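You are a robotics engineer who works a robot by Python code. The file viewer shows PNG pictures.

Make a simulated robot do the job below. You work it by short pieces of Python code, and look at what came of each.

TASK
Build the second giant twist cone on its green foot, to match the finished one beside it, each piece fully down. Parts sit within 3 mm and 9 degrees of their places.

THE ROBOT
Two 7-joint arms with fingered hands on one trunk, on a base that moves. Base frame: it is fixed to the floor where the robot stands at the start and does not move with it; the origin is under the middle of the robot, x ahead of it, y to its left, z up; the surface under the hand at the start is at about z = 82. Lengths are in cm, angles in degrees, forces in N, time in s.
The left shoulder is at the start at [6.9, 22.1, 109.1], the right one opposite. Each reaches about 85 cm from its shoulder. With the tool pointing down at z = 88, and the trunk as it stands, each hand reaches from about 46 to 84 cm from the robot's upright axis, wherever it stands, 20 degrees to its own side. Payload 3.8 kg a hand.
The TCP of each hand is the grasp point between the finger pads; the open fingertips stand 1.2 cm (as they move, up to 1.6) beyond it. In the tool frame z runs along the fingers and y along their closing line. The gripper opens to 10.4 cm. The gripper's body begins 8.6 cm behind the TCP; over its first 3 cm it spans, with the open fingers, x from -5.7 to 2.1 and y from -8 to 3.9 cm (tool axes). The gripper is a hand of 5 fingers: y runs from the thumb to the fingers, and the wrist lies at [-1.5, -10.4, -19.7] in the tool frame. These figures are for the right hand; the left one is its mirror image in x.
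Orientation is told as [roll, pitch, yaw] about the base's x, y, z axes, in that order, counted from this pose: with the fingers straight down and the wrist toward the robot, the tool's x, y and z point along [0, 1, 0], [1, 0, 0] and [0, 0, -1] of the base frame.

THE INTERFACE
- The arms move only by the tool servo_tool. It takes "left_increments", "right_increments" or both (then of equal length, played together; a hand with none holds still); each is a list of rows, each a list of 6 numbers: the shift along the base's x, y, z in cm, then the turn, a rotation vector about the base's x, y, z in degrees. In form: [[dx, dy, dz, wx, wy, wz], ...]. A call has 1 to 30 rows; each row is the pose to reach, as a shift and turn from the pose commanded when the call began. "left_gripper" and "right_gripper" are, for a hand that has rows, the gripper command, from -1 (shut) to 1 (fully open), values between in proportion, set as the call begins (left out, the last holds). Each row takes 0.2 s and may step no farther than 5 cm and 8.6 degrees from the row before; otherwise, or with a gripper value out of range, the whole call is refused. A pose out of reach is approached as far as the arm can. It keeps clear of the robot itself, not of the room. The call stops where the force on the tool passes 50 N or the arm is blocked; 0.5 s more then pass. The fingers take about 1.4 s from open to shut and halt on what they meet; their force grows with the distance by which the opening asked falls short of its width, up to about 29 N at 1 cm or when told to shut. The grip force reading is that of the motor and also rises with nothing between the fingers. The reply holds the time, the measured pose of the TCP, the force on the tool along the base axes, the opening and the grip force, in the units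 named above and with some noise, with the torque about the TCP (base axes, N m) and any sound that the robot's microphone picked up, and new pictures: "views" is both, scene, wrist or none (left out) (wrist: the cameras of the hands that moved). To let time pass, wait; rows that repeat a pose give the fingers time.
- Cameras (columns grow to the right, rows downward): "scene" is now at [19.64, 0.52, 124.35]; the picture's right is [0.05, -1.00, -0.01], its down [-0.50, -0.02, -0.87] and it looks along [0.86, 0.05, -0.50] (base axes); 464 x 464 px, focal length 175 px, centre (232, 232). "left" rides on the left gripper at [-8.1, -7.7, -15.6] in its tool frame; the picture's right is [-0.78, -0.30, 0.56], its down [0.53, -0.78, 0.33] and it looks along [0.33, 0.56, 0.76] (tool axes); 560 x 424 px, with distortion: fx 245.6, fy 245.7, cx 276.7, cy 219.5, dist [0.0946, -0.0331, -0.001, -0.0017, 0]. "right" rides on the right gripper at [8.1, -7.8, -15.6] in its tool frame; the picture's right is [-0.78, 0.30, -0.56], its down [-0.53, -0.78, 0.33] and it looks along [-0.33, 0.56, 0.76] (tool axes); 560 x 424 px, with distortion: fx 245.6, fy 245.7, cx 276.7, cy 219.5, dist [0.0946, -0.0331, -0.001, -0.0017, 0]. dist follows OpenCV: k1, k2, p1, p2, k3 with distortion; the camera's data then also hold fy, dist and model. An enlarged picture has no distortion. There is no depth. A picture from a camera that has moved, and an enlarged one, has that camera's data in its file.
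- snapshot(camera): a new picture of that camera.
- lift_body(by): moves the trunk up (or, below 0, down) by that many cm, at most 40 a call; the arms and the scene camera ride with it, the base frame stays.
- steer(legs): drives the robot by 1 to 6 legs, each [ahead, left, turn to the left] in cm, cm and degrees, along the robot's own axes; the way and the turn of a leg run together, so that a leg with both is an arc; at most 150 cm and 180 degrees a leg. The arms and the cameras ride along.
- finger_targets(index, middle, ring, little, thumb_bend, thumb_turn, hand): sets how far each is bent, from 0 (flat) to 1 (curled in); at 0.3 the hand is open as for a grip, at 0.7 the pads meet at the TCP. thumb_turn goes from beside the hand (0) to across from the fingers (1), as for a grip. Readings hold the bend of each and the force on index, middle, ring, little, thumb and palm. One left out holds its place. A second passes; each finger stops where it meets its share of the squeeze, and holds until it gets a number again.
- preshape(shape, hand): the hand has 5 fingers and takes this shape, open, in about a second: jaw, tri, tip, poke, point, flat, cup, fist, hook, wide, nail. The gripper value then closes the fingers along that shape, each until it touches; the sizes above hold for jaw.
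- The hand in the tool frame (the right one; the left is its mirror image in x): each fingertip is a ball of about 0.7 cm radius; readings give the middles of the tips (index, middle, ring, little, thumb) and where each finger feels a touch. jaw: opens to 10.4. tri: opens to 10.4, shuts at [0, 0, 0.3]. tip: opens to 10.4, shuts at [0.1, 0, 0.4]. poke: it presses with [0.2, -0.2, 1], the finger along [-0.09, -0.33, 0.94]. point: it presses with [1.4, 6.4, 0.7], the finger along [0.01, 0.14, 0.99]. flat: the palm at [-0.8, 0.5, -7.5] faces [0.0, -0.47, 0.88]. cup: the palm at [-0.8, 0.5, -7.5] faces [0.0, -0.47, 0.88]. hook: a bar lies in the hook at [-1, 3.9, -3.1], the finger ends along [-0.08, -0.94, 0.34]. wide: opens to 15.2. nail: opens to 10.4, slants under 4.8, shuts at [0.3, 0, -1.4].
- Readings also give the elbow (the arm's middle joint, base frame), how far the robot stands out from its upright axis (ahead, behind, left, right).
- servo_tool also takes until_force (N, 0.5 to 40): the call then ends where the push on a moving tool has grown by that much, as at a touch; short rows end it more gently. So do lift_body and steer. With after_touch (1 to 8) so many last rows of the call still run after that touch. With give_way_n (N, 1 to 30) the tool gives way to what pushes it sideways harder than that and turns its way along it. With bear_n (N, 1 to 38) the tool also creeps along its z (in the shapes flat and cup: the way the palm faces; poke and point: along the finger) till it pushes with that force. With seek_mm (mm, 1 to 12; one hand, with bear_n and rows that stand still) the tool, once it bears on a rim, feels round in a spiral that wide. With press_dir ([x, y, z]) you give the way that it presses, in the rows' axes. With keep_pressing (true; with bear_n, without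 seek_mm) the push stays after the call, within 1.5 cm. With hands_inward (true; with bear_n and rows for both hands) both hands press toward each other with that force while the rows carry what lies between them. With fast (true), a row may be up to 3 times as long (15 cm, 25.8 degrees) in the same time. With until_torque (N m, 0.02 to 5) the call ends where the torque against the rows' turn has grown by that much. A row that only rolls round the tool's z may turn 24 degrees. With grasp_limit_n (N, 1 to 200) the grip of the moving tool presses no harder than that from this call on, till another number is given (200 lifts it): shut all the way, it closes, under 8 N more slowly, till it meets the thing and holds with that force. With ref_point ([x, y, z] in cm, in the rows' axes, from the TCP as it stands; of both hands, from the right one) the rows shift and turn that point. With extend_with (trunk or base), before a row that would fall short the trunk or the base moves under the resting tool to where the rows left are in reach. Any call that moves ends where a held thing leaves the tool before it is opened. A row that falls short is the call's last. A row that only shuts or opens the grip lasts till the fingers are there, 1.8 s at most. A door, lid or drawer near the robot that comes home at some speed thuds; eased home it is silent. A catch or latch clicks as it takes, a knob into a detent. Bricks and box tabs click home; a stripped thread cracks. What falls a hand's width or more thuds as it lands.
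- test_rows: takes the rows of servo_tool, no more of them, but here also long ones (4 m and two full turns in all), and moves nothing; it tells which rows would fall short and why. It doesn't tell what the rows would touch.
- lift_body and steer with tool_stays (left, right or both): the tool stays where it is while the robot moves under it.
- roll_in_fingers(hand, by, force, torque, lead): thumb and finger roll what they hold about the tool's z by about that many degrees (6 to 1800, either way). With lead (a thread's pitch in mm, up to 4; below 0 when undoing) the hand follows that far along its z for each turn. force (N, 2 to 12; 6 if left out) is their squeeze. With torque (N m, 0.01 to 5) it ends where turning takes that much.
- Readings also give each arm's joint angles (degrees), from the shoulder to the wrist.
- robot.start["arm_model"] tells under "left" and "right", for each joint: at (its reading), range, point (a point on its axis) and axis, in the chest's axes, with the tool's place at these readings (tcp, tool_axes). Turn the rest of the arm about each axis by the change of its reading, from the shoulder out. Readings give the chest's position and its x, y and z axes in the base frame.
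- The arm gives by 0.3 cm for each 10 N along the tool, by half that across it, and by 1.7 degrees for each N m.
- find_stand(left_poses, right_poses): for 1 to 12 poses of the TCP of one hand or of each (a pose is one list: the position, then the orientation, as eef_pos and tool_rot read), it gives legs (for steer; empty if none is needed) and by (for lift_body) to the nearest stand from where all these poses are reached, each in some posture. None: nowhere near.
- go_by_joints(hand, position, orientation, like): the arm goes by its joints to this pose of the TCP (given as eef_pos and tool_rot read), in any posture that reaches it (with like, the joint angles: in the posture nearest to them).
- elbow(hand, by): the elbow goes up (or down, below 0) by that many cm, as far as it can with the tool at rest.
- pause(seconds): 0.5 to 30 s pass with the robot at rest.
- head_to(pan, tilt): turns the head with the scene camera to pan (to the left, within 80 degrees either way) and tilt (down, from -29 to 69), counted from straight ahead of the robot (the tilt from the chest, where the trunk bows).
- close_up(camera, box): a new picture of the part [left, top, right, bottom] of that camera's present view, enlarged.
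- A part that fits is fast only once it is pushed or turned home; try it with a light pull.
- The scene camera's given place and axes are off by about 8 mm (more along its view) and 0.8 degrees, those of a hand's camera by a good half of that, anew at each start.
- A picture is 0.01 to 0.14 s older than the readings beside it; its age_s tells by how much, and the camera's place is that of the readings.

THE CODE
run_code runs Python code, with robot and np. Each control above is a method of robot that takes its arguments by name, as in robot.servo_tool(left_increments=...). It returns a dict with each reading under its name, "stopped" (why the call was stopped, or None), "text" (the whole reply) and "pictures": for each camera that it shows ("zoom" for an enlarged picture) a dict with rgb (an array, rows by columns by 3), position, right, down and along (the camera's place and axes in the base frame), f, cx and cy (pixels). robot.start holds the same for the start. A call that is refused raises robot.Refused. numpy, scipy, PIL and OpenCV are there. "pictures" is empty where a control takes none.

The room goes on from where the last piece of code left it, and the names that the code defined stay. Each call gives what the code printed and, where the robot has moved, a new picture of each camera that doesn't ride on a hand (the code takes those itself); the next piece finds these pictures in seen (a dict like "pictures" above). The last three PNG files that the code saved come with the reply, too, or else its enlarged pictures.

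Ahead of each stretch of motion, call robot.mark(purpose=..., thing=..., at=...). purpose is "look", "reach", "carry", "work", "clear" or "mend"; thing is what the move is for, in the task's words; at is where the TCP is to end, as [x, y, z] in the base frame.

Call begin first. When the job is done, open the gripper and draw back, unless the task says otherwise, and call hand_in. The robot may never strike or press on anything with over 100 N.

Request:
begin()

```text
The code runs in /workdir/runs/start0.
time: 0.0
left_eef_pos: [52.5, 23.23, 112.35]
left_tool_rot: [-0.1, 0.0, 0.0]
left_wrist_force: [-0.7, 0.1, -1.0]
left_wrist_torque: [-0.03, 0.05, 0.03]
left_opening: 10.4
left_gripper_force: 0.1
left_shape: jaw
left_bend: [0.3, 0.3, 0.3, 0.3, 0.3, 0.97]
left_finger forces: [0.0, 0.0, 0.0, 0.0, 0.0, 0.1]
left_fingertips: [[-0.67, 5.85, 0.33], [1.14, 5.89, 0.37], [2.76, 6.03, -0.07], [4.37, 5.7, -1.98], [-0.05, -5.89, 0.22]]
left_joint angles: [88.8, 43.4, -30.9, 106.2, 59.7, -115.2, 37.4]
left_elbow: [29.21, 41.24, 106.77]
right_eef_pos: [47.62, -17.83, 109.18]
right_tool_rot: [0.0, 0.0, 0.1]
right_wrist_force: [0.0, -0.7, 0.8]
right_wrist_torque: [0.01, -0.01, 0.02]
right_opening: 10.36
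right_gripper_force: 0.0
right_shape: jaw
right_bend: [0.3, 0.3, 0.3, 0.3, 0.3, 0.97]
right_finger forces: [0.1, 0.1, 0.0, 0.0, 0.0, 0.0]
right_fingertips: [[0.61, 5.89, 0.33], [-1.14, 5.83, 0.39], [-2.78, 5.87, 0.03], [-4.33, 5.68, -1.95], [-0.07, -5.91, 0.19]]
right_joint angles: [-1.9, 131.4, 41.2, 119.9, 104.8, -63.7, 56.9]
right_elbow: [14.03, -42.52, 128.95]
trunk travel left (down, up): [-17.5, 28.1]
robot x, y, heading: [0.11, 0.21, 0.2]
stands out: [60.1, 38.0, 49.1, 50.5]
chest position: [3.03, 0.0, 109.8]
chest axes: [[0.9785, 0.0, -0.2062], [0.0, 1.0, 0.0], [0.2062, 0.0, 0.9785]]
head pan, tilt: [2.8, 18.1]
at 0 s; pictures: scene
```

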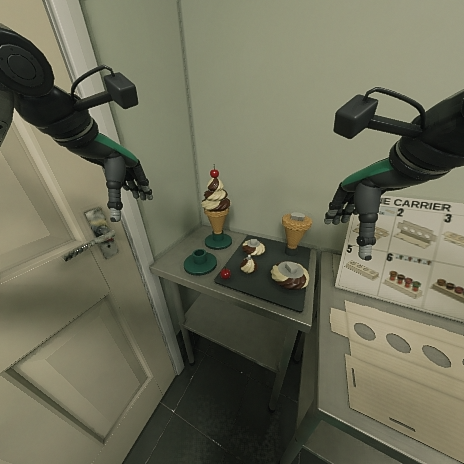

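```python
from PIL import Image
import numpy as np, cv2
print(robot.start.keys())
p=robot.start['pictures']['scene']
print({k:v for k,v in p.items() if k!='rgb'})
def save(pic,name,scale=1):
    im=Image.fromarray(pic['rgb'].astype('uint8'))
    if scale!=1: im=im.resize((int(im.width*scale),int(im.height*scale)),Image.LANCZOS)
    im.save(name)
z1=robot.close_up(camera='scene',box=[165,150,325,310])
print(z1['text'])
print({k:v for k,v in z1['pictures']['zoom'].items() if k!='rgb'}, z1['pictures']['zoom']['rgb'].shape)
z2=robot.close_up(camera='scene',box=[170,160,260,250])
z3=robot.close_up(camera='scene',box=[215,205,315,305])
print(robot.start['arm_model'])
```

```text
dict_keys(['stopped', 'text', 'time', 'left_eef_pos', 'left_tool_rot', 'left_wrist_force', 'left_wrist_torque', 'left_opening', 'left_gripper_force', 'left_shape', 'left_bend', 'left_finger forces', 'left_fingertips', 'left_joint angles', 'left_elbow', 'right_eef_pos', 'right_tool_rot', 'right_wrist_force', 'right_wrist_torque', 'right_opening', 'right_gripper_force', 'right_shape', 'right_bend', 'right_finger forces', 'right_fingertips', 'right_joint angles', 'right_elbow', 'trunk travel left (down, up)', 'robot x, y, heading', 'stands out', 'chest position', 'chest axes', 'head pan, tilt', 'pictures', 'arm_model'])
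{'position': array([ 19.64,   0.52, 124.35]), 'right': array([ 0.0485, -0.9988, -0.0102]), 'down': array([-0.4994, -0.0154, -0.8663]), 'along': array([ 0.865 ,  0.0471, -0.4995]), 'f': 175.2, 'cx': 232.0, 'cy': 232.0, 'age_s': 0.092}
2.90 times; it has an f, cx and cy of its own
{'position': array([ 19.64,   0.52, 124.35]), 'right': array([ 0.0485, -0.9988, -0.0102]), 'down': array([-0.4994, -0.0154, -0.8663]), 'along': array([ 0.865 ,  0.0471, -0.4995]), 'f': 508.1, 'cx': 194.3, 'cy': 237.8, 'age_s': 0.092} (464, 464, 3)
{'left': {'at': [88.81, 43.41, -30.86, 106.21, 59.72, -115.17, 37.42], 'range': [[-66.0, 170.0], [-23.0, 147.0], [-147.0, 147.0], [2.0, 144.0], [-164.0, 164.0], [-115.0, 115.0], [-172.0, 172.0]], 'point': [[3.97, 15.21, 0.02], [3.97, 22.11, 0.02], [10.33, 28.13, -0.11], [26.27, 41.08, 2.11], [30.24, 36.95, 11.39], [33.64, 24.69, 29.71], [37.78, 24.69, 26.09]], 'axis': [[0.0, -1.0, 0.0], [0.0204, 0.0, 0.9998], [-0.7263, -0.6872, 0.0148], [0.5794, -0.6236, -0.5248], [-0.1524, 0.5496, -0.8214], [-0.3993, -0.7945, -0.4576], [-0.7534, -0.0001, 0.6575]], 'slides': [False, False, False, False, False, False, False], 'tcp': [47.92, 23.19, 12.56], 'tool_axes': [[-0.0003, 1.0, -0.0003], [0.9786, 0.0004, 0.206], [0.206, -0.0002, -0.9786]]}, 'right': {'at': [-1.88, 131.42, 41.19, 119.94, 104.78, -63.68, 56.93], 'range': [[-66.0, 170.0], [-23.0, 147.0], [-147.0, 147.0], [2.0, 144.0], [-164.0, 164.0], [-115.0, 115.0], [-172.0, 172.0]], 'point': [[3.97, -15.21, 0.02], [3.97, -22.11, 0.02], [4.15, -28.68, 5.81], [6.87, -42.72, 20.72], [14.93, -36.11, 23.91], [29.54, -19.34, 25.61], [33.68, -19.34, 22.0]], 'axis': [[0.0, -1.0, 0.0], [-0.9995, 0.0, 0.0325], [0.0215, -0.7499, 0.6612], [-0.6399, 0.4979, 0.5854], [0.6549, 0.7518, 0.0765], [0.5519, -0.545, 0.6311], [0.7531, 0.0007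, -0.658]], 'slides': [False, False, False, False, False, False, False], 'tcp': [43.81, -17.83, 8.46], 'tool_axes': [[-0.0011, 1.0, -0.0001], [0.9787, 0.0011, 0.2055], [0.2055, 0.0001, -0.9787]]}}
at 0 s; pictures: 002_zoom.png, 003_zoom.png, 004_zoom.png
```

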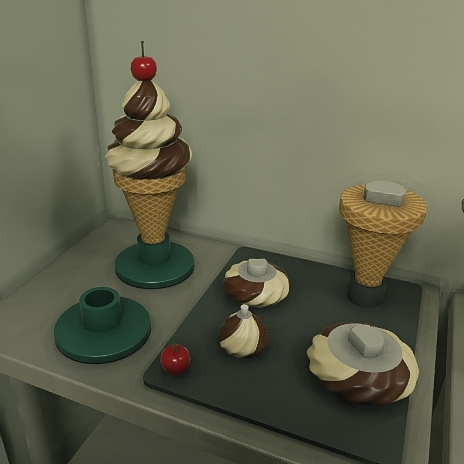

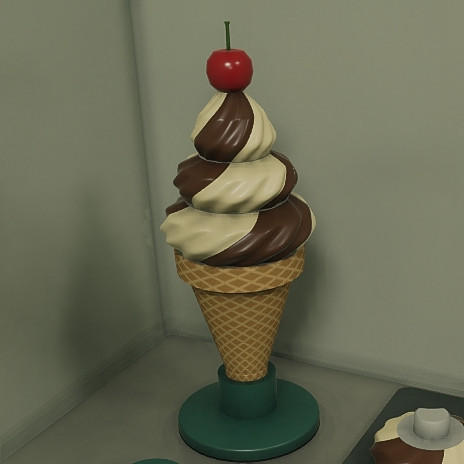

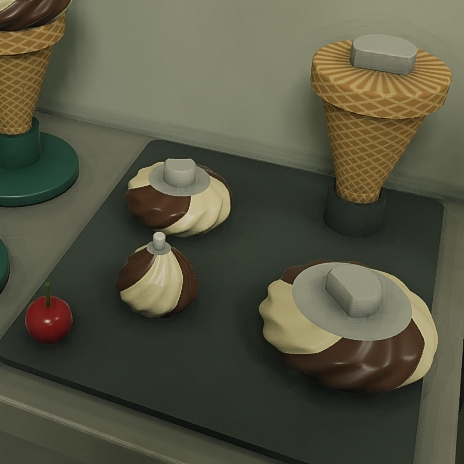

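```python
def zoom(cam,box,name=None,scale=2):
    r=robot.close_up(camera=cam,box=box)
    p=r['pictures']['zoom']
    if name: save(p,name,scale)
    return p
zc=zoom('scene',[268,200,328,260],'zc.png')
zb=zoom('scene',[262,245,322,305],'zb.png')
zm=zoom('scene',[215,230,275,290],'zm.png')
```

```text
at 0 s; pictures: zc.png, zb.png, zm.png
```

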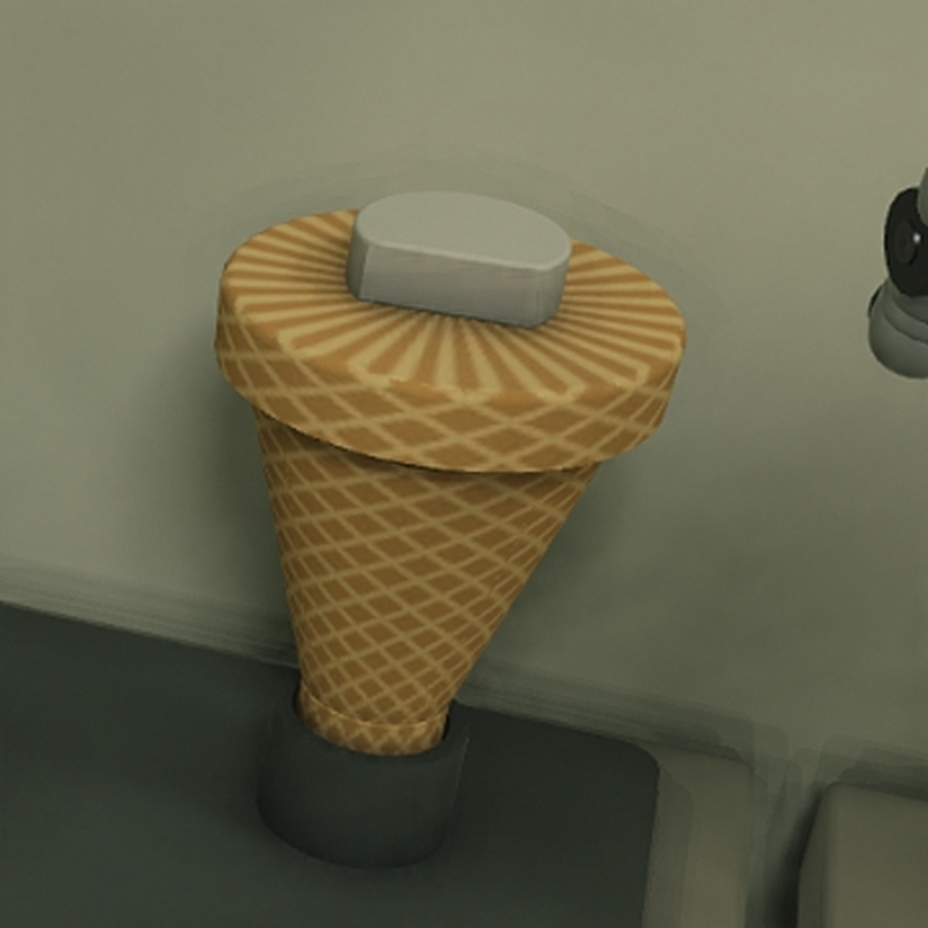

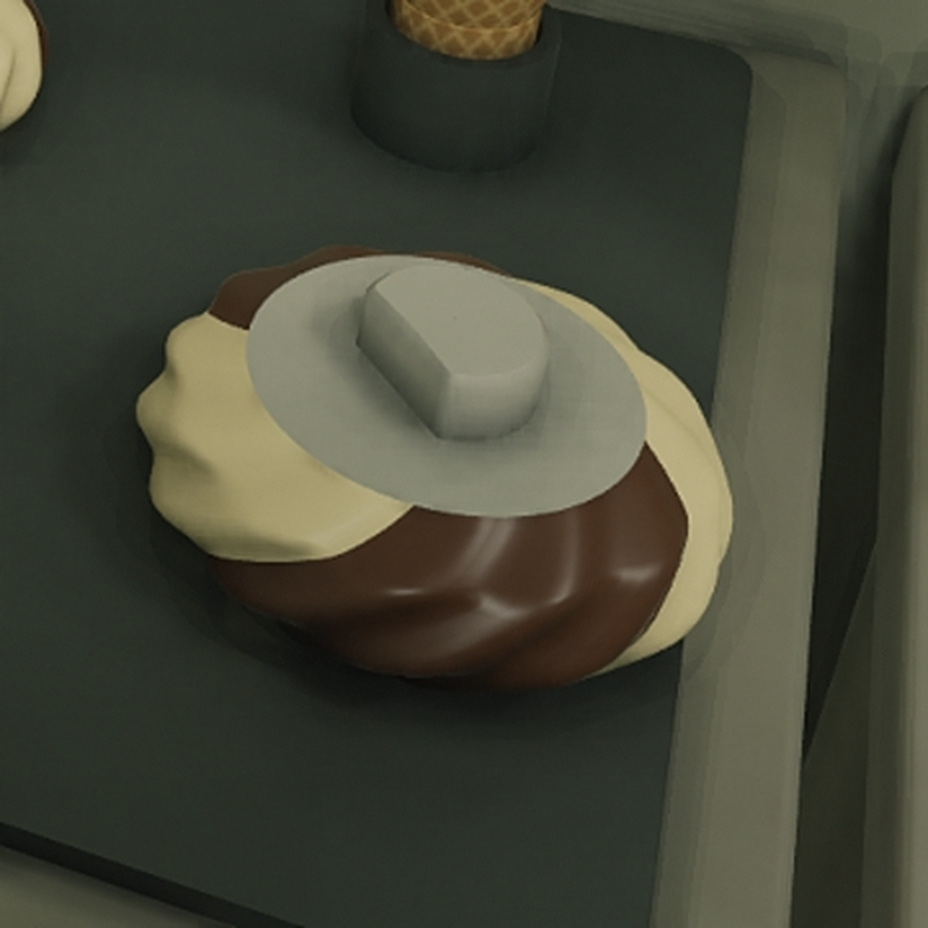

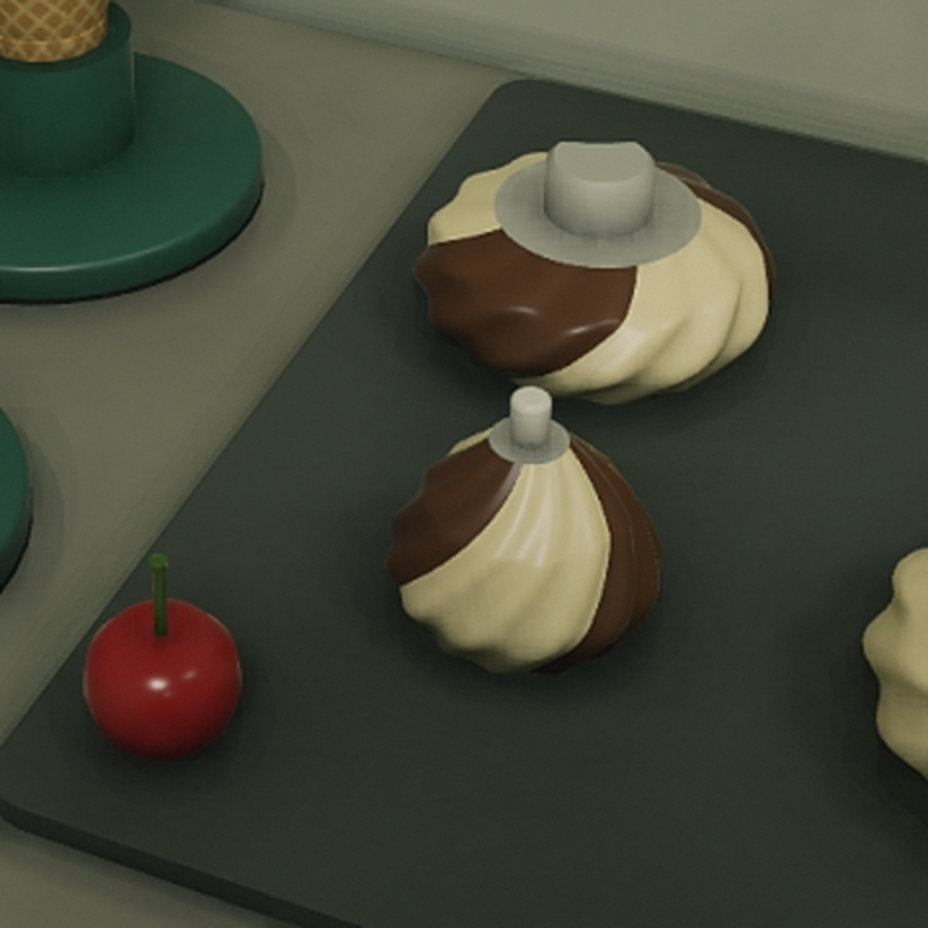

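```python
sl=robot.snapshot(camera='left'); sr=robot.snapshot(camera='right')
print(sl['text']); print(sl['pictures'].keys())
pl=list(sl['pictures'].values())[0]; pr=list(sr['pictures'].values())[0]
for p in (pl,pr): print({k:v for k,v in p.items() if k!='rgb'})
save(pl,'l.png',1.5); save(pr,'r.png',1.5)
zf=zoom('scene',[175,225,235,285],'zf.png')
```

```text
taken
dict_keys(['left'])
{'position': array([ 44.74,  14.96, 127.85]), 'right': array([-0.2959, -0.7775, -0.5548]), 'down': array([-0.7773,  0.5337, -0.3334]), 'along': array([ 0.5553,  0.3325, -0.7623]), 'f': 245.6, 'cx': 276.7, 'cy': 219.5, 'fy': 245.7, 'dist': array([ 0.0946, -0.0331, -0.001 , -0.0017,  0.    ]), 'model': 'radial', 'age_s': 0.098}
{'position': array([ 39.91,  -9.7 , 124.6 ]), 'right': array([ 0.2972, -0.7755,  0.557 ]), 'down': array([-0.776 , -0.5361, -0.3323]), 'along': array([ 0.5563, -0.3335, -0.7611]), 'f': 245.6, 'cx': 276.7, 'cy': 219.5, 'fy': 245.7, 'dist': array([ 0.0946, -0.0331, -0.001 , -0.0017,  0.    ]), 'model': 'radial', 'age_s': 0.065}
at 0 s; pictures: l.png, r.png, zf.png
```

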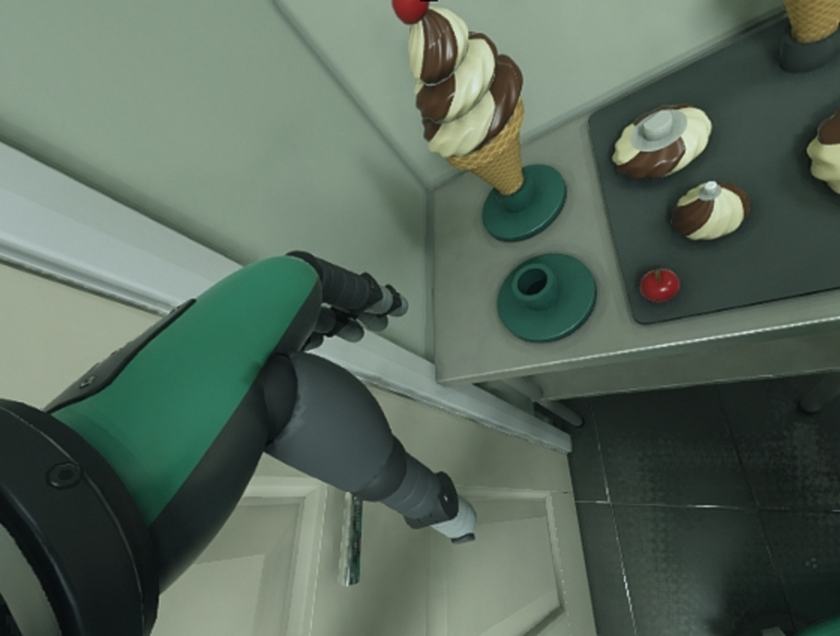

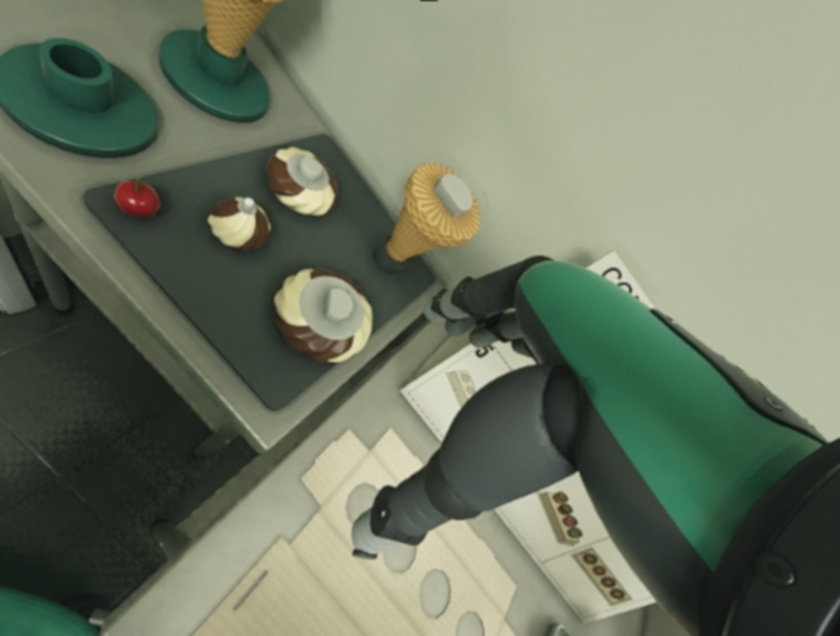

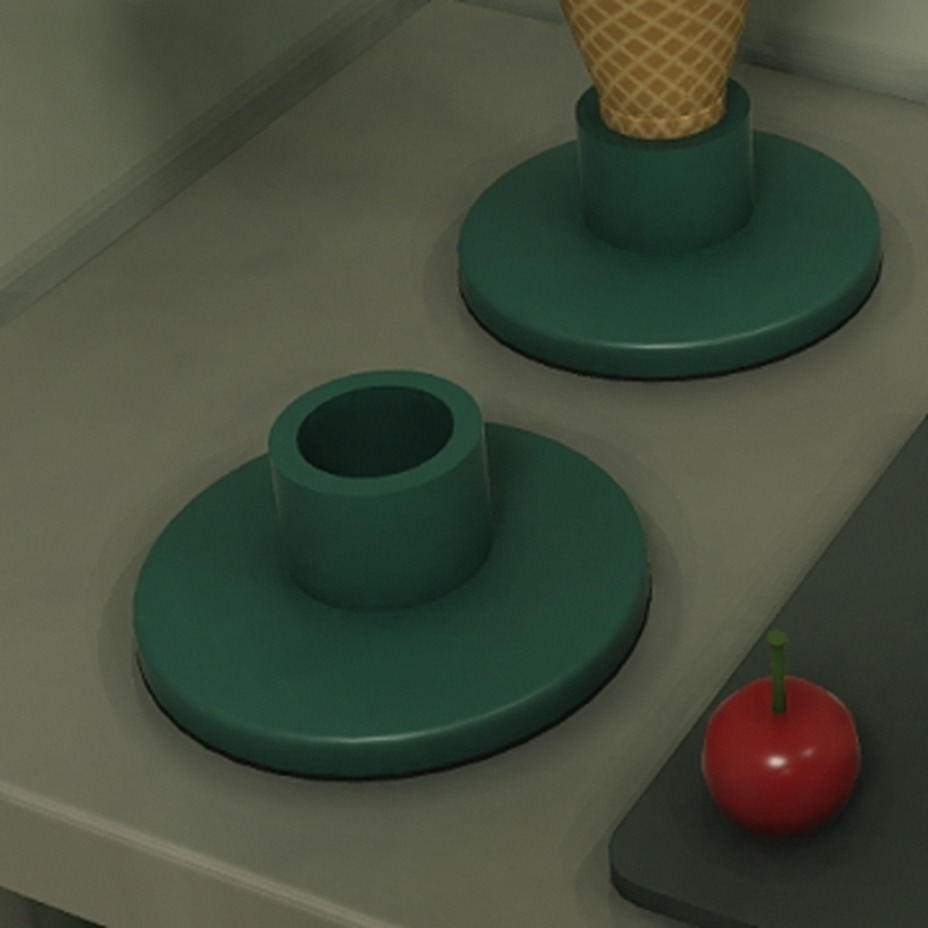

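```python
def proj(p,X):
    X=np.atleast_2d(np.array(X,float)); d=X-p['position']
    x=d@p['right']/(d@p['along']); y=d@p['down']/(d@p['along'])
    if 'dist' in p and p['dist'] is not None:
        k1,k2,p1,p2,k3=p['dist']; r2=x*x+y*y
        s=1+k1*r2+k2*r2**2+k3*r2**3
        x,y=x*s+2*p1*x*y+p2*(r2+2*x*x), y*s+p1*(r2+2*y*y)+2*p2*x*y
    return np.c_[p['cx']+p['f']*x,p['cy']+p.get('fy',p['f'])*y]
def ray(p,u,v):
    x=(u-p['cx'])/p['f']; y=(v-p['cy'])/p.get('fy',p['f'])
    if 'dist' in p and p['dist'] is not None:
        x,y=cv2.undistortPoints(np.array([[[x,y]]],float),np.eye(3),np.array(p['dist'],float))[0,0]
    d=p['along']+x*p['right']+y*p['down']; return d/np.linalg.norm(d)
def onz(p,u,v,z):
    d=ray(p,u,v); return p['position']+d*(z-p['position'][2])/d[2]
def tri(obs):
    A=np.zeros((3,3)); b=np.zeros(3)
    for p,u,v in obs:
        d=ray(p,u,v); M=np.eye(3)-np.outer(d,d); A+=M; b+=M@p['position']
    X=np.linalg.solve(A,b)
    return X,[round(float(np.linalg.norm(np.cross(X-p['position'],ray(p,u,v)))),2) for p,u,v in obs]
np.set_printoptions(precision=2,suppress=True)
zl1=zoom('left',[310,100,470,240],'zl1.png',1.6)
zl2=zoom('left',[390,40,530,180],'zl2.png',1.6)
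zr1=zoom('right',[160,90,330,250],'zr1.png',1.6)
for p in (zl1,zl2,zr1): print({k:v for k,v in p.items() if k!='rgb'},p['rgb'].shape)
```

```text
{'position': array([ 44.74,  14.96, 127.85]), 'right': array([-0.3 , -0.78, -0.55]), 'down': array([-0.78,  0.53, -0.33]), 'along': array([ 0.56,  0.33, -0.76]), 'f': 751.4, 'cx': -54.5, 'cy': 357.4, 'age_s': 0.098} (420, 560, 3)
{'position': array([ 44.74,  14.96, 127.85]), 'right': array([-0.3 , -0.78, -0.55]), 'down': array([-0.78,  0.53, -0.33]), 'along': array([ 0.56,  0.33, -0.76]), 'f': 770.9, 'cx': -266.5, 'cy': 536.3, 'age_s': 0.098} (420, 560, 3)
{'position': array([ 39.91,  -9.7 , 124.6 ]), 'right': array([ 0.3 , -0.78,  0.56]), 'down': array([-0.78, -0.54, -0.33]), 'along': array([ 0.56, -0.33, -0.76]), 'f': 659.0, 'cx': 361.8, 'cy': 338.4, 'age_s': 0.065} (420, 560, 3)
at 0 s; pictures: zl1.png, zl2.png, zr1.png
```

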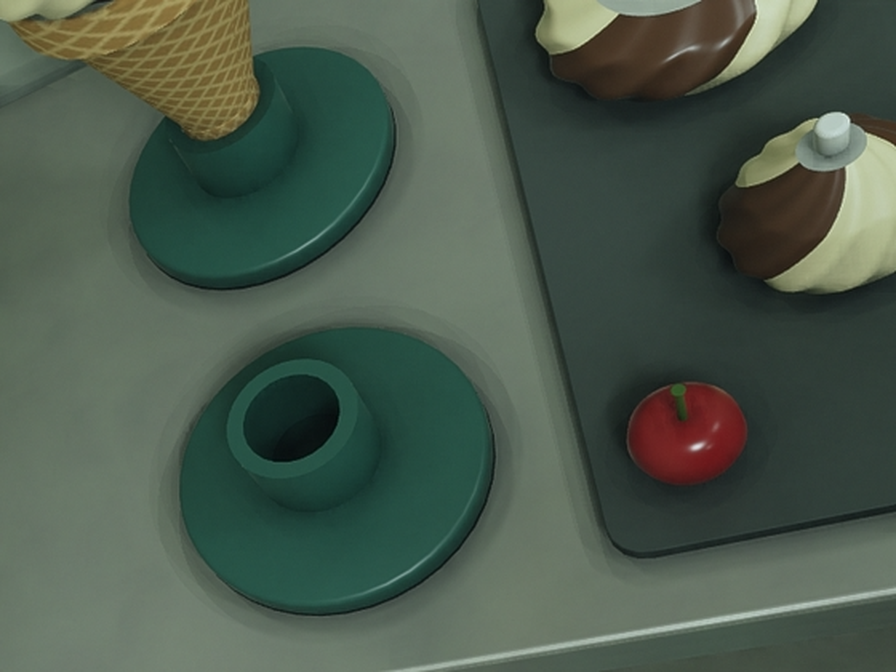

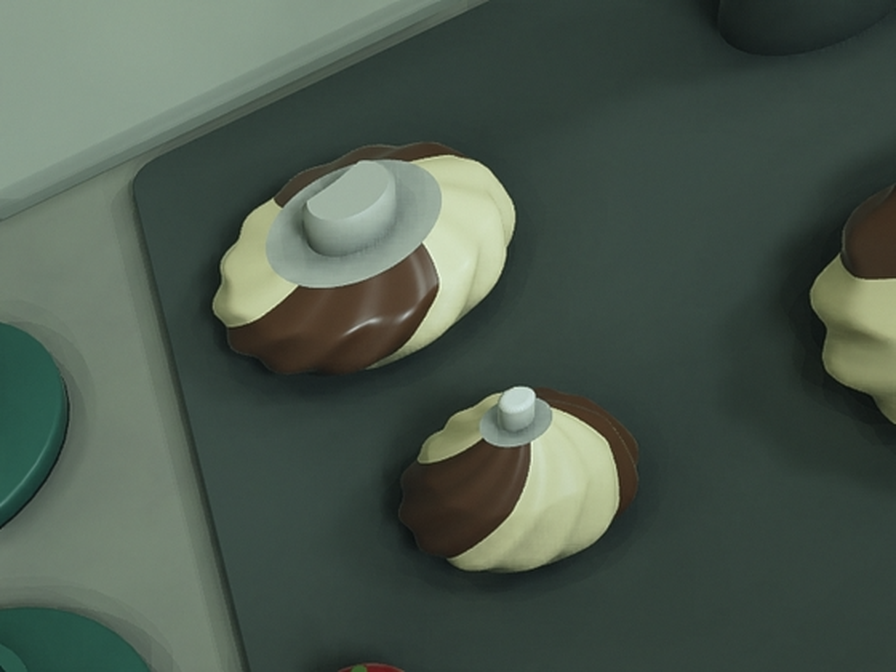

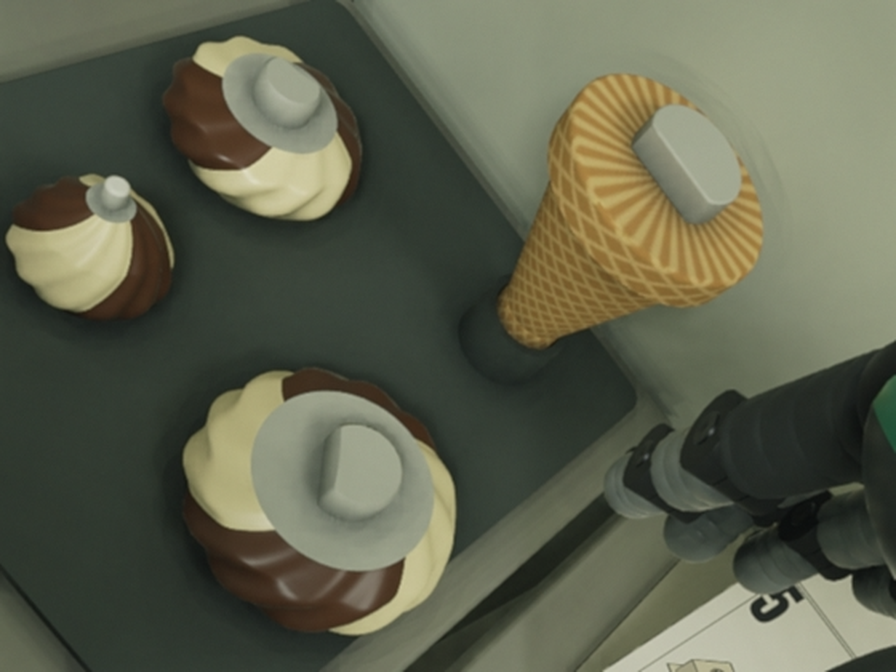

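```python
print('stem',tri([(zm,158/2,561/2),(zl1,678/1.6,390/1.6)]))
print('tip peg',tri([(zm,531/2,397/2),(zl2,517/1.6,397/1.6),(zr1,116/1.6,187/1.6)]))
print('tip peg LR',tri([(zl2,517/1.6,397/1.6),(zr1,116/1.6,187/1.6)]))
print('hole',tri([(zf,375/2,432/2),(zl1,291/1.6,418/1.6),(pr,76/1.5,58/1.5)]))
print('hole LR',tri([(zl1,291/1.6,418/1.6),(pr,76/1.5,58/1.5)]))
print('mid disc',tri([(zm,598/2,210/2),(zl2,354/1.6,223/1.6),(zr1,280/1.6,103/1.6)]))
print('big disc',tri([(zb,447/2,385/2),(zr1,342/1.6,480/1.6)]))
print('cone peg corner',tri([(zc,368/2,245/2),(zr1,648/1.6,122/1.6)]),tri([(zc,543/2,268/2),(zr1,712/1.6,207/1.6)]))
zr2=zoom('right',[0,10,130,150],'zr2.png',1.6)
zl3=zoom('left',[250,0,400,130],'zl3.png',1.6)
zs=zoom('scene',[190,160,245,215],'zs.png',2)
```

```text
stem (array([63.95,  5.32, 85.65]), [0.01, 0.01])
tip peg (array([68.05, -2.4 , 87.59]), [0.5, 0.18, 0.47])
tip peg LR (array([67.68, -2.14, 88.49]), [0.02, 0.02])
hole (array([70.65, 15.82, 86.55]), [0.77, 0.05, 0.73])
hole LR (array([70.12, 15.8 , 87.74]), [0.16, 0.16])
mid disc (array([79.57, -4.65, 85.05]), [0.61, 0.13, 0.61])
big disc (array([ 64.27, -15.92,  84.75]), [0.39, 0.39])
cone peg corner (array([ 80.36, -18.05,  97.05]), [0.61, 0.61]) (array([ 80.36, -22.57,  96.24]), [0.29, 0.29])
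at 0 s; pictures: zr2.png, zl3.png, zs.png
```

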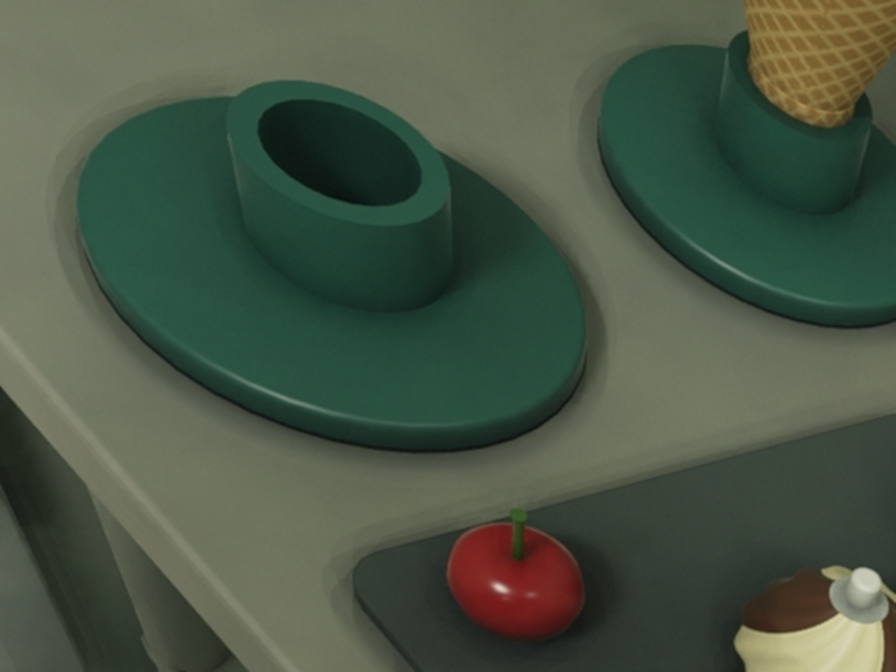

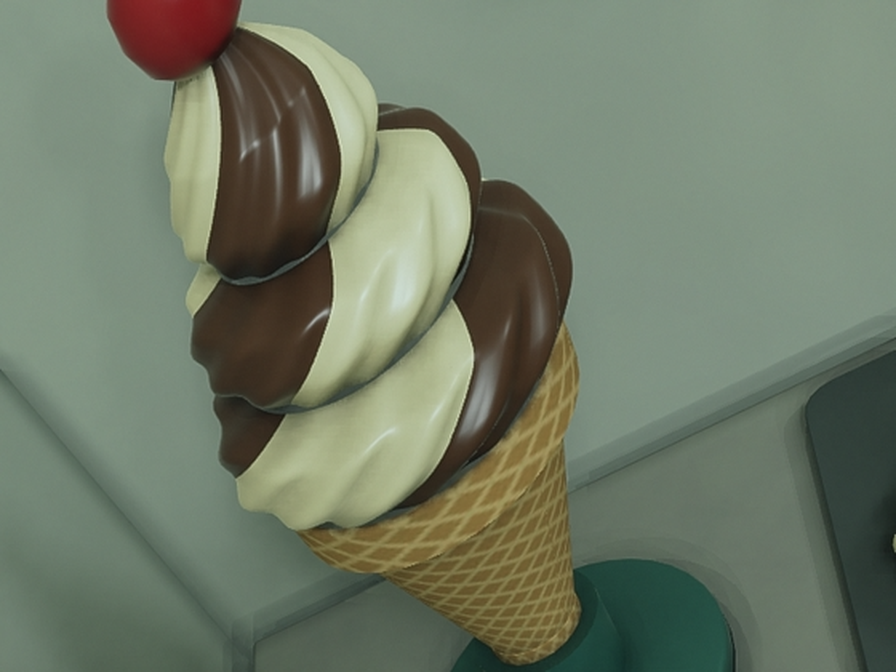

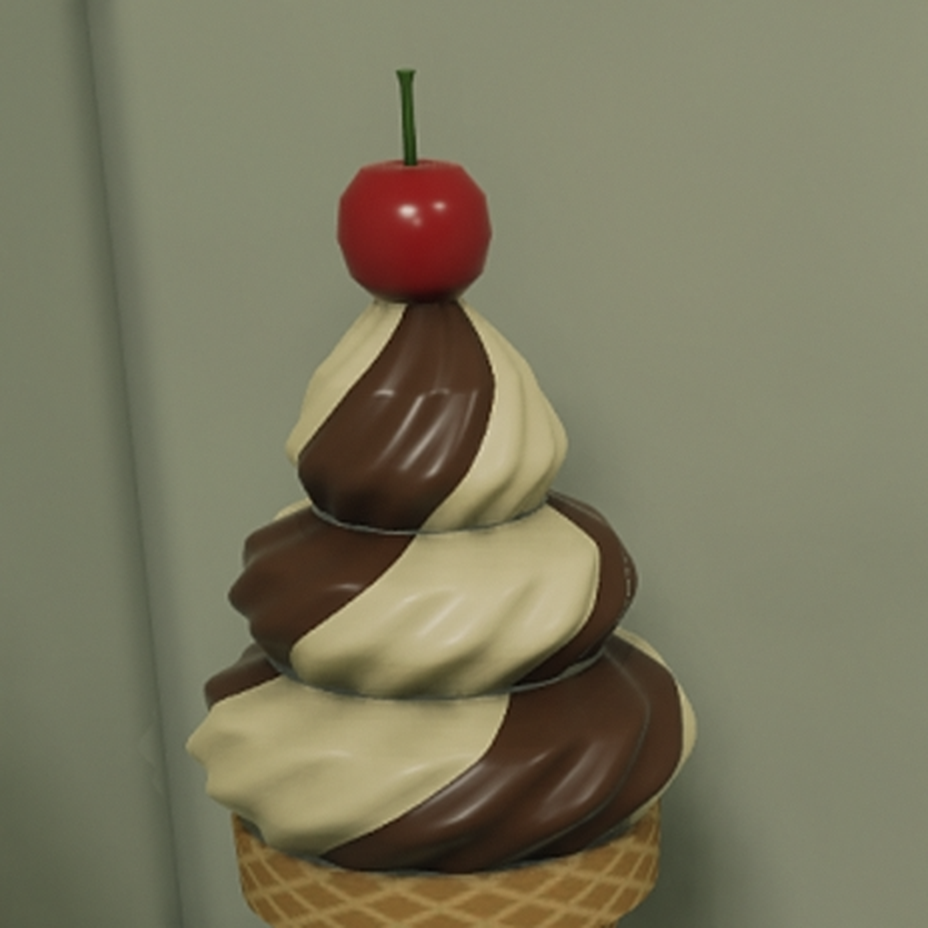

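```python
from scipy.spatial.transform import Rotation as Rot
R0=np.array([[0,1,0],[1,0,0],[0,0,-1]],float).T  # columns: tool x,y,z in base
def Rtool(rpy): return Rot.from_euler('xyz',rpy,degrees=True).as_matrix()@R0
def tips(r,h): return np.array(r[h+'_eef_pos'])+np.array(r[h+'_fingertips'])@Rtool(r[h+'_tool_rot']).T
S0=robot.start; ps=S0['pictures']['scene']
from PIL import ImageDraw
def overlay(p,pts,name,scale=2,col=(255,0,0),lines=None,r=2):
    im=Image.fromarray(p['rgb'].astype('uint8')); im=im.resize((int(im.width*scale),int(im.height*scale)),Image.LANCZOS)
    d=ImageDraw.Draw(im)
    if pts is not None and len(pts):
        for u,v in proj(p,pts)*scale: d.ellipse([u-r,v-r,u+r,v+r],fill=col)
    for L in (lines or []):
        d.line([tuple(x) for x in proj(p,L)*scale],fill=(0,255,255),width=1)
    im.save(name); return im
zt1=zoom('scene',[90,160,170,240]); zt2=zoom('scene',[310,185,390,265])
overlay(zt1,tips(S0,'left'),'t1.png'); overlay(zt2,tips(S0,'right'),'t2.png')
for n,(u,v) in dict(FL=(150,267),FR=(311,325),BR=(322,251),BL=(203,225),T2FL=(318,412),T2BL=(324,254),T2F=(420,464)).items(): print(n,onz(ps,u,v,82))
for n,(u,v) in dict(door1=(178,375),door2=(125,460),leg=(272,408),leg2=(191,363)).items(): print(n,onz(ps,u,v,0))
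save(ps,'s.png',2)
```

```text
FL [66.73 32.96 82.  ]
FR [ 46.96 -17.56  82.  ]
BR [ 78.76 -32.56  82.  ]
BL [99.82 20.   82.  ]
T2FL [ 31.05 -13.42  82.  ]
T2BL [ 76.77 -32.56  82.  ]
T2F [ 26.17 -26.18  82.  ]
door1 [65.36 35.9   0.  ]
door2 [33.87 49.4   0.  ]
leg [ 53.57 -17.28   0.  ]
leg2 [71.8  29.77  0.  ]
at 0 s; pictures: t1.png, t2.png, s.png
```

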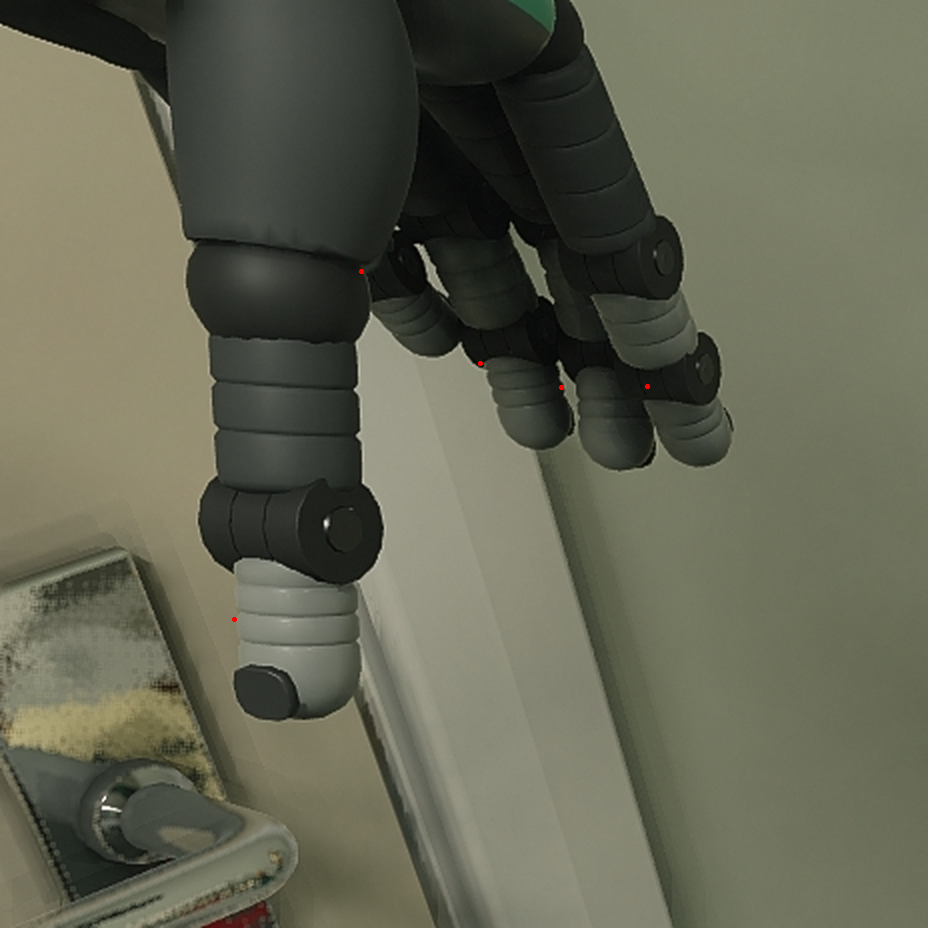

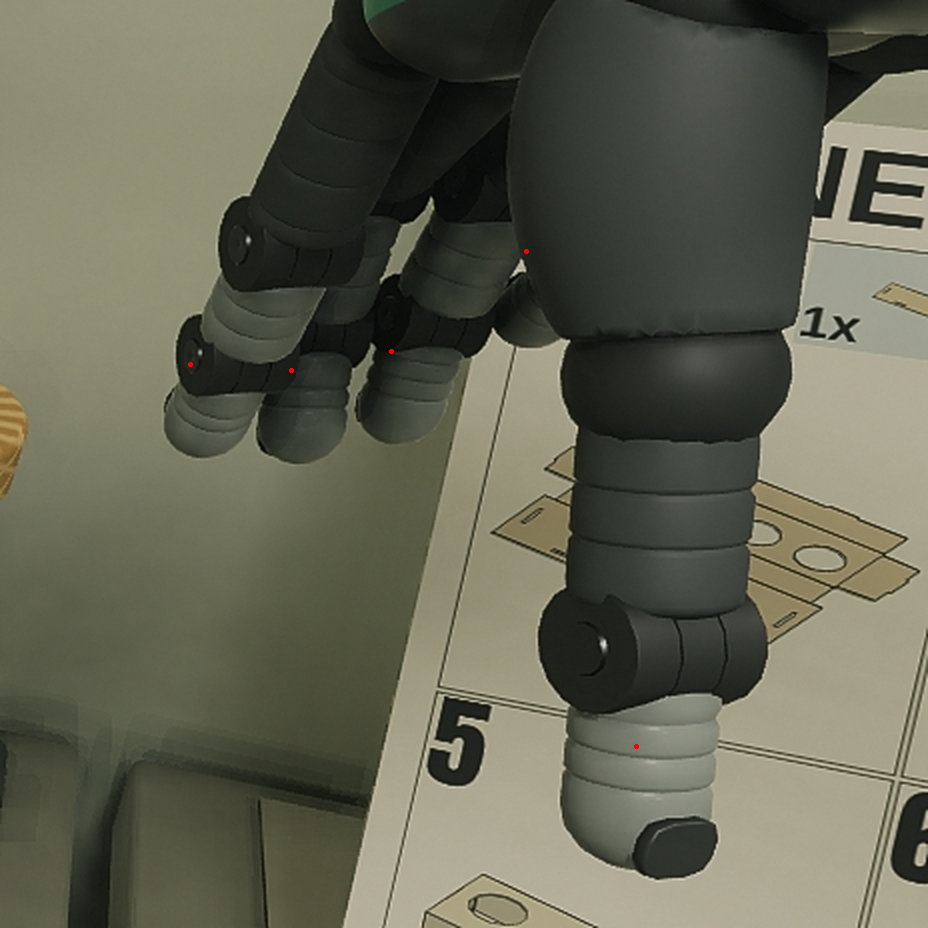

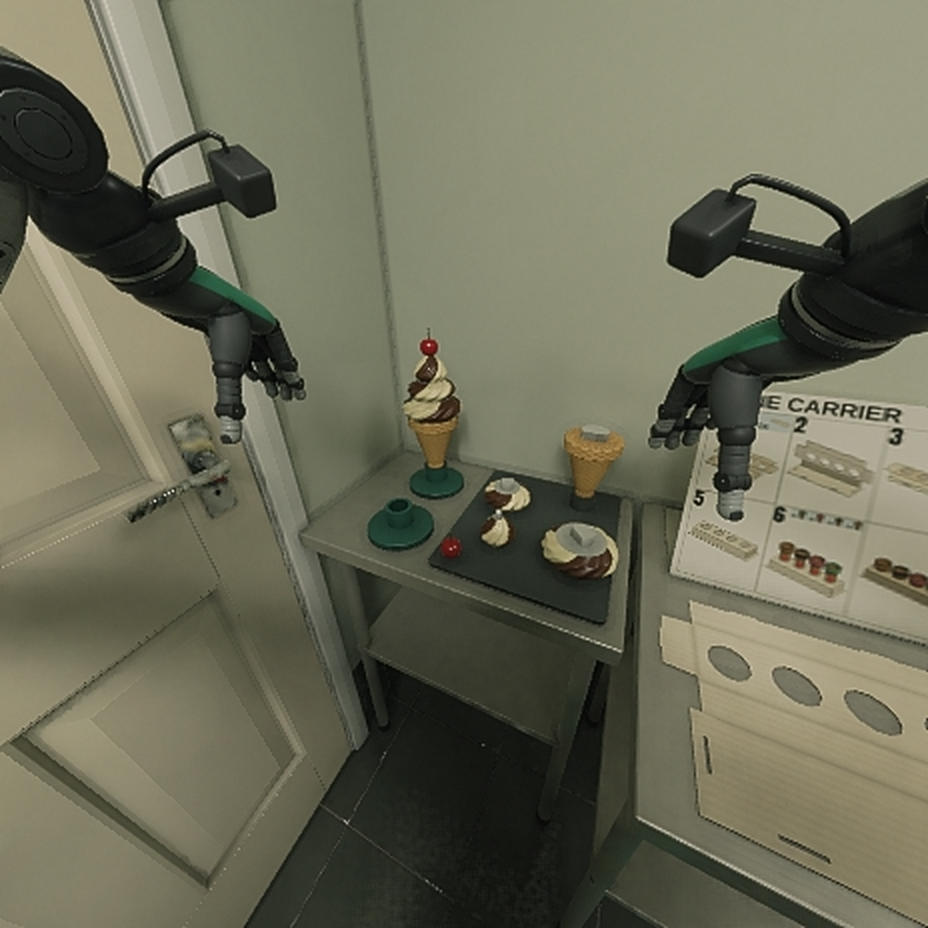

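```python
from scipy.ndimage import map_coordinates, gaussian_filter
from scipy.optimize import least_squares
def circ(c,r,n=90,a0=0,a1=360):
    a=np.radians(np.linspace(a0,a1,n,endpoint=(a1-a0)%360!=0)); return np.c_[c[0]+r*np.cos(a),c[1]+r*np.sin(a),np.full(n,c[2])]
def rays(p,uv):
    uv=np.atleast_2d(uv); x=(uv[:,0]-p['cx'])/p['f']; y=(uv[:,1]-p['cy'])/p.get('fy',p['f'])
    if p.get('dist') is not None:
        q=cv2.undistortPoints(np.c_[x,y][:,None,:].astype(float),np.eye(3),np.array(p['dist'],float))[:,0]; x,y=q[:,0],q[:,1]
    d=p['along']+x[:,None]*p['right']+y[:,None]*p['down']; return d/np.linalg.norm(d,axis=1)[:,None]
def onzs(p,uv,z):
    d=rays(p,uv); return p['position']+d*((z-p['position'][2])/d[:,2])[:,None]
def edges(p,uv,w,closed=True,sig=0.8,thr=2.0):
    if '_sm' not in p: p['_sm']=gaussian_filter(p['rgb'].astype(float),(sig,sig,0))
    im=p['_sm']
    t=np.gradient(uv,axis=0); t/=np.linalg.norm(t,axis=1)[:,None]; n=np.c_[t[:,1],-t[:,0]]
    s=np.arange(-w,w+.01,.25); out=[]
    for q,nn,tt in zip(uv,n,t):
        if not(2<q[0]<im.shape[1]-2 and 2<q[1]<im.shape[0]-2): continue
        v=0
        for o in (-1,0,1):
            P=q+o*tt+s[:,None]*nn-.5
            v=v+np.stack([map_coordinates(im[...,c],[P[:,1],P[:,0]],order=3 if False else 1,mode='nearest') for c in range(3)],1)/3
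        g=np.linalg.norm(np.gradient(gaussian_filter(v,(2,0)),.25,axis=0),axis=1); i=g.argmax()
        if 0<i<len(s)-1 and g[i]>thr:
            dd=.5*(g[i-1]-g[i+1])/(g[i-1]-2*g[i]+g[i+1]-1e-9); out.append(q+(s[i]+.25*dd)*nn)
    return np.array(out)
def fitc2(P):
    A=np.c_[2*P[:,0],2*P[:,1],np.ones(len(P))]; s=np.linalg.lstsq(A,(P[:,:2]**2).sum(1),rcond=None)[0]
    x0=[s[0],s[1],np.sqrt(s[2]+s[0]**2+s[1]**2)]
    r=least_squares(lambda x:np.hypot(P[:,0]-x[0],P[:,1]-x[1])-x[2],x0,loss='cauchy',f_scale=.03)
    return r.x,r.fun
def getcircle(p,clicks,z,sc=1,ws=(4,2.5,1.5),arc=(0,360),tol=.07,thr=1.0):
    x,_=fitc2(onzs(p,np.array(clicks,float)/sc,z))
    for w in ws:
        e=edges(p,proj(p,circ([x[0],x[1],z],x[2],90,*arc)),w,thr=thr)
        x,res=fitc2(onzs(p,e,z))
    k=abs(res)<tol
    return dict(p=p,e=e[k],c=np.array([x[0],x[1],z]),r=x[2],n=int(k.sum()),rms=float(np.sqrt((res[k]**2).mean())))
for p in (zc,zb,zm,zf,zs,zt1,zt2,ps): p['cam']='scene'
for p in (zl1,zl2,zl3,pl): p['cam']='left'
for p in (zr1,zr2,pr): p['cam']='right'
C={}
C['hole']=[getcircle(zf,[(297,440),(375,387),(453,424),(375,477)],87,2),getcircle(zl1,[(244,425),(295,374),(339,410),(285,462)],87,1.6),getcircle(zr2,[(259,130),(320,100),(420,175),(365,206)],87,1.6)]
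C['sock']=[getcircle(zf,[(269,445),(380,370),(483,425),(370,494)],87,2,thr=.5),getcircle(zl1,[(227,425),(297,359),(357,410),(285,477)],87,1.6,thr=.5),getcircle(zr2,[(228,115),(300,81),(450,185),(375,225)],87,1.6,thr=.5)]
C['mdisc']=[getcircle(zm,[(496,203),(598,266),(701,215),(530,166)],86.5,2),getcircle(zl2,[(267,245),(325,287),(441,200),(400,161)],86.5,1.6),getcircle(zr1,[(223,80),(250,53),(337,128),(300,153)],86.5,1.6)]
C['bdisc']=[getcircle(zb,[(247,345),(400,255),(646,415),(500,516)],86.5,2),getcircle(zr1,[(252,460),(325,391),(433,495),(360,569)],86.5,1.6)]
C['tdisc']=[getcircle(zm,[(490,440),(530,463),(569,441),(505,421)],87.5,2,ws=(2,1.5)),getcircle(zl2,[(481,428),(510,446),(551,415),(540,399)],87.5,1.6,ws=(2,1.5)),getcircle(zr1,[(87,198),(115,222),(136,207),(98,184)],87.5,1.6,ws=(2,1.5))]
def sheet(items,name,size=300,cols=4):
    rows=(len(items)+cols-1)//cols; S=Image.new('RGB',(cols*size,rows*size))
    for i,o in enumerate(items):
        e=o['e']; c=(e.max(0)+e.min(0))/2; h=max((e.max(0)-e.min(0)))*.65+5
        im=Image.fromarray(o['p']['rgb'].astype('uint8')).transform((size,size),Image.EXTENT,(c[0]-h,c[1]-h,c[0]+h,c[1]+h),Image.BICUBIC)
        d=ImageDraw.Draw(im)
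        for u,v in (e-c+h)*size/(2*h): d.ellipse([u-1,v-1,u+1,v+1],fill=(255,0,0))
        S.paste(im,(i%cols*size,i//cols*size))
    S.save(name)
for k,v in C.items():
    for o in v: print(k,o['p']['cam'],o['c'],round(o['r'],3),o['n'],round(o['rms'],3))
sheet([o for v in C.values() for o in v],'sheet.png',260,5)
```

```text
hole scene [69.16 14.93 87.  ] 1.774 90 0.008
hole left [70.41 15.87 87.  ] 1.827 90 0.005
hole right [70.65 16.09 87.  ] 1.845 90 0.004
sock scene [69.16 14.93 87.  ] 2.41 90 0.011
sock left [70.41 15.87 87.  ] 2.487 90 0.009
sock right [70.64 16.08 87.  ] 2.513 90 0.011
mdisc scene [76.53 -4.72 86.5 ] 2.577 77 0.013
mdisc left [78.55 -4.03 86.5 ] 2.655 90 0.01
mdisc right [78.73 -4.43 86.5 ] 2.697 89 0.022
bdisc scene [ 62.23 -15.45  86.5 ] 3.874 90 0.014
bdisc right [ 63.59 -15.49  86.5 ] 4.046 90 0.014
tdisc scene [66.05 -2.6  87.5 ] 0.871 90 0.014
tdisc left [67.58 -2.05 87.5 ] 0.894 83 0.015
tdisc right [67.67 -2.18 87.5 ] 0.923 84 0.03
at 0 s; pictures: sheet.png
```

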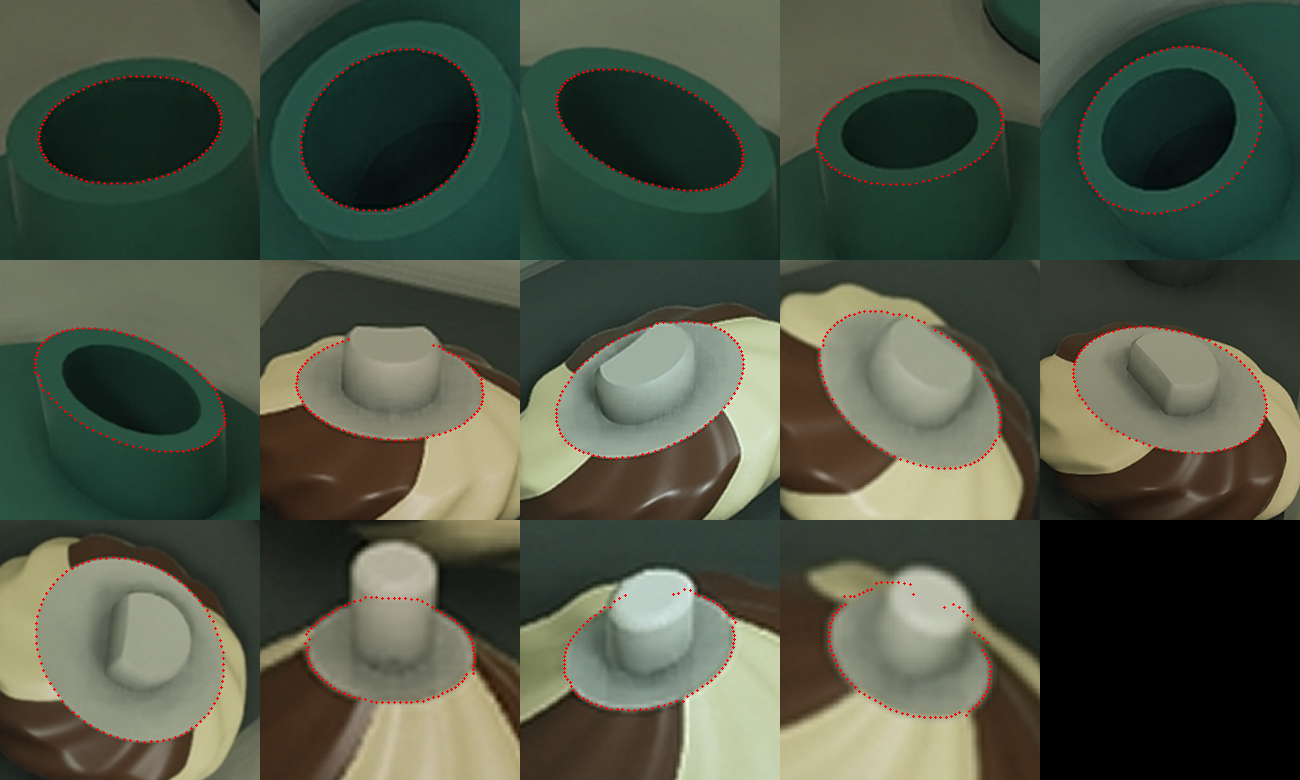

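```python
ztl=zoom('left',[190,170,350,380]); ztr=zoom('right',[210,170,370,390]); ztl['cam']='left'; ztr['cam']='right'
overlay(ztl,tips(S0,'left'),'t1.png',2); overlay(ztr,tips(S0,'right'),'t2.png',2)
print(proj(ztl,tips(S0,'left'))*2, proj(ztr,tips(S0,'right'))*2)
```

```text
[[533.35 144.97]
 [473.28 188.5 ]
 [407.33 215.28]
 [297.   238.02]
 [699.38 723.97]] [[556.34 136.5 ]
 [610.68 180.63]
 [671.72 211.29]
 [779.08 226.25]
 [397.99 698.45]]
at 0 s; pictures: t1.png, t2.png
```

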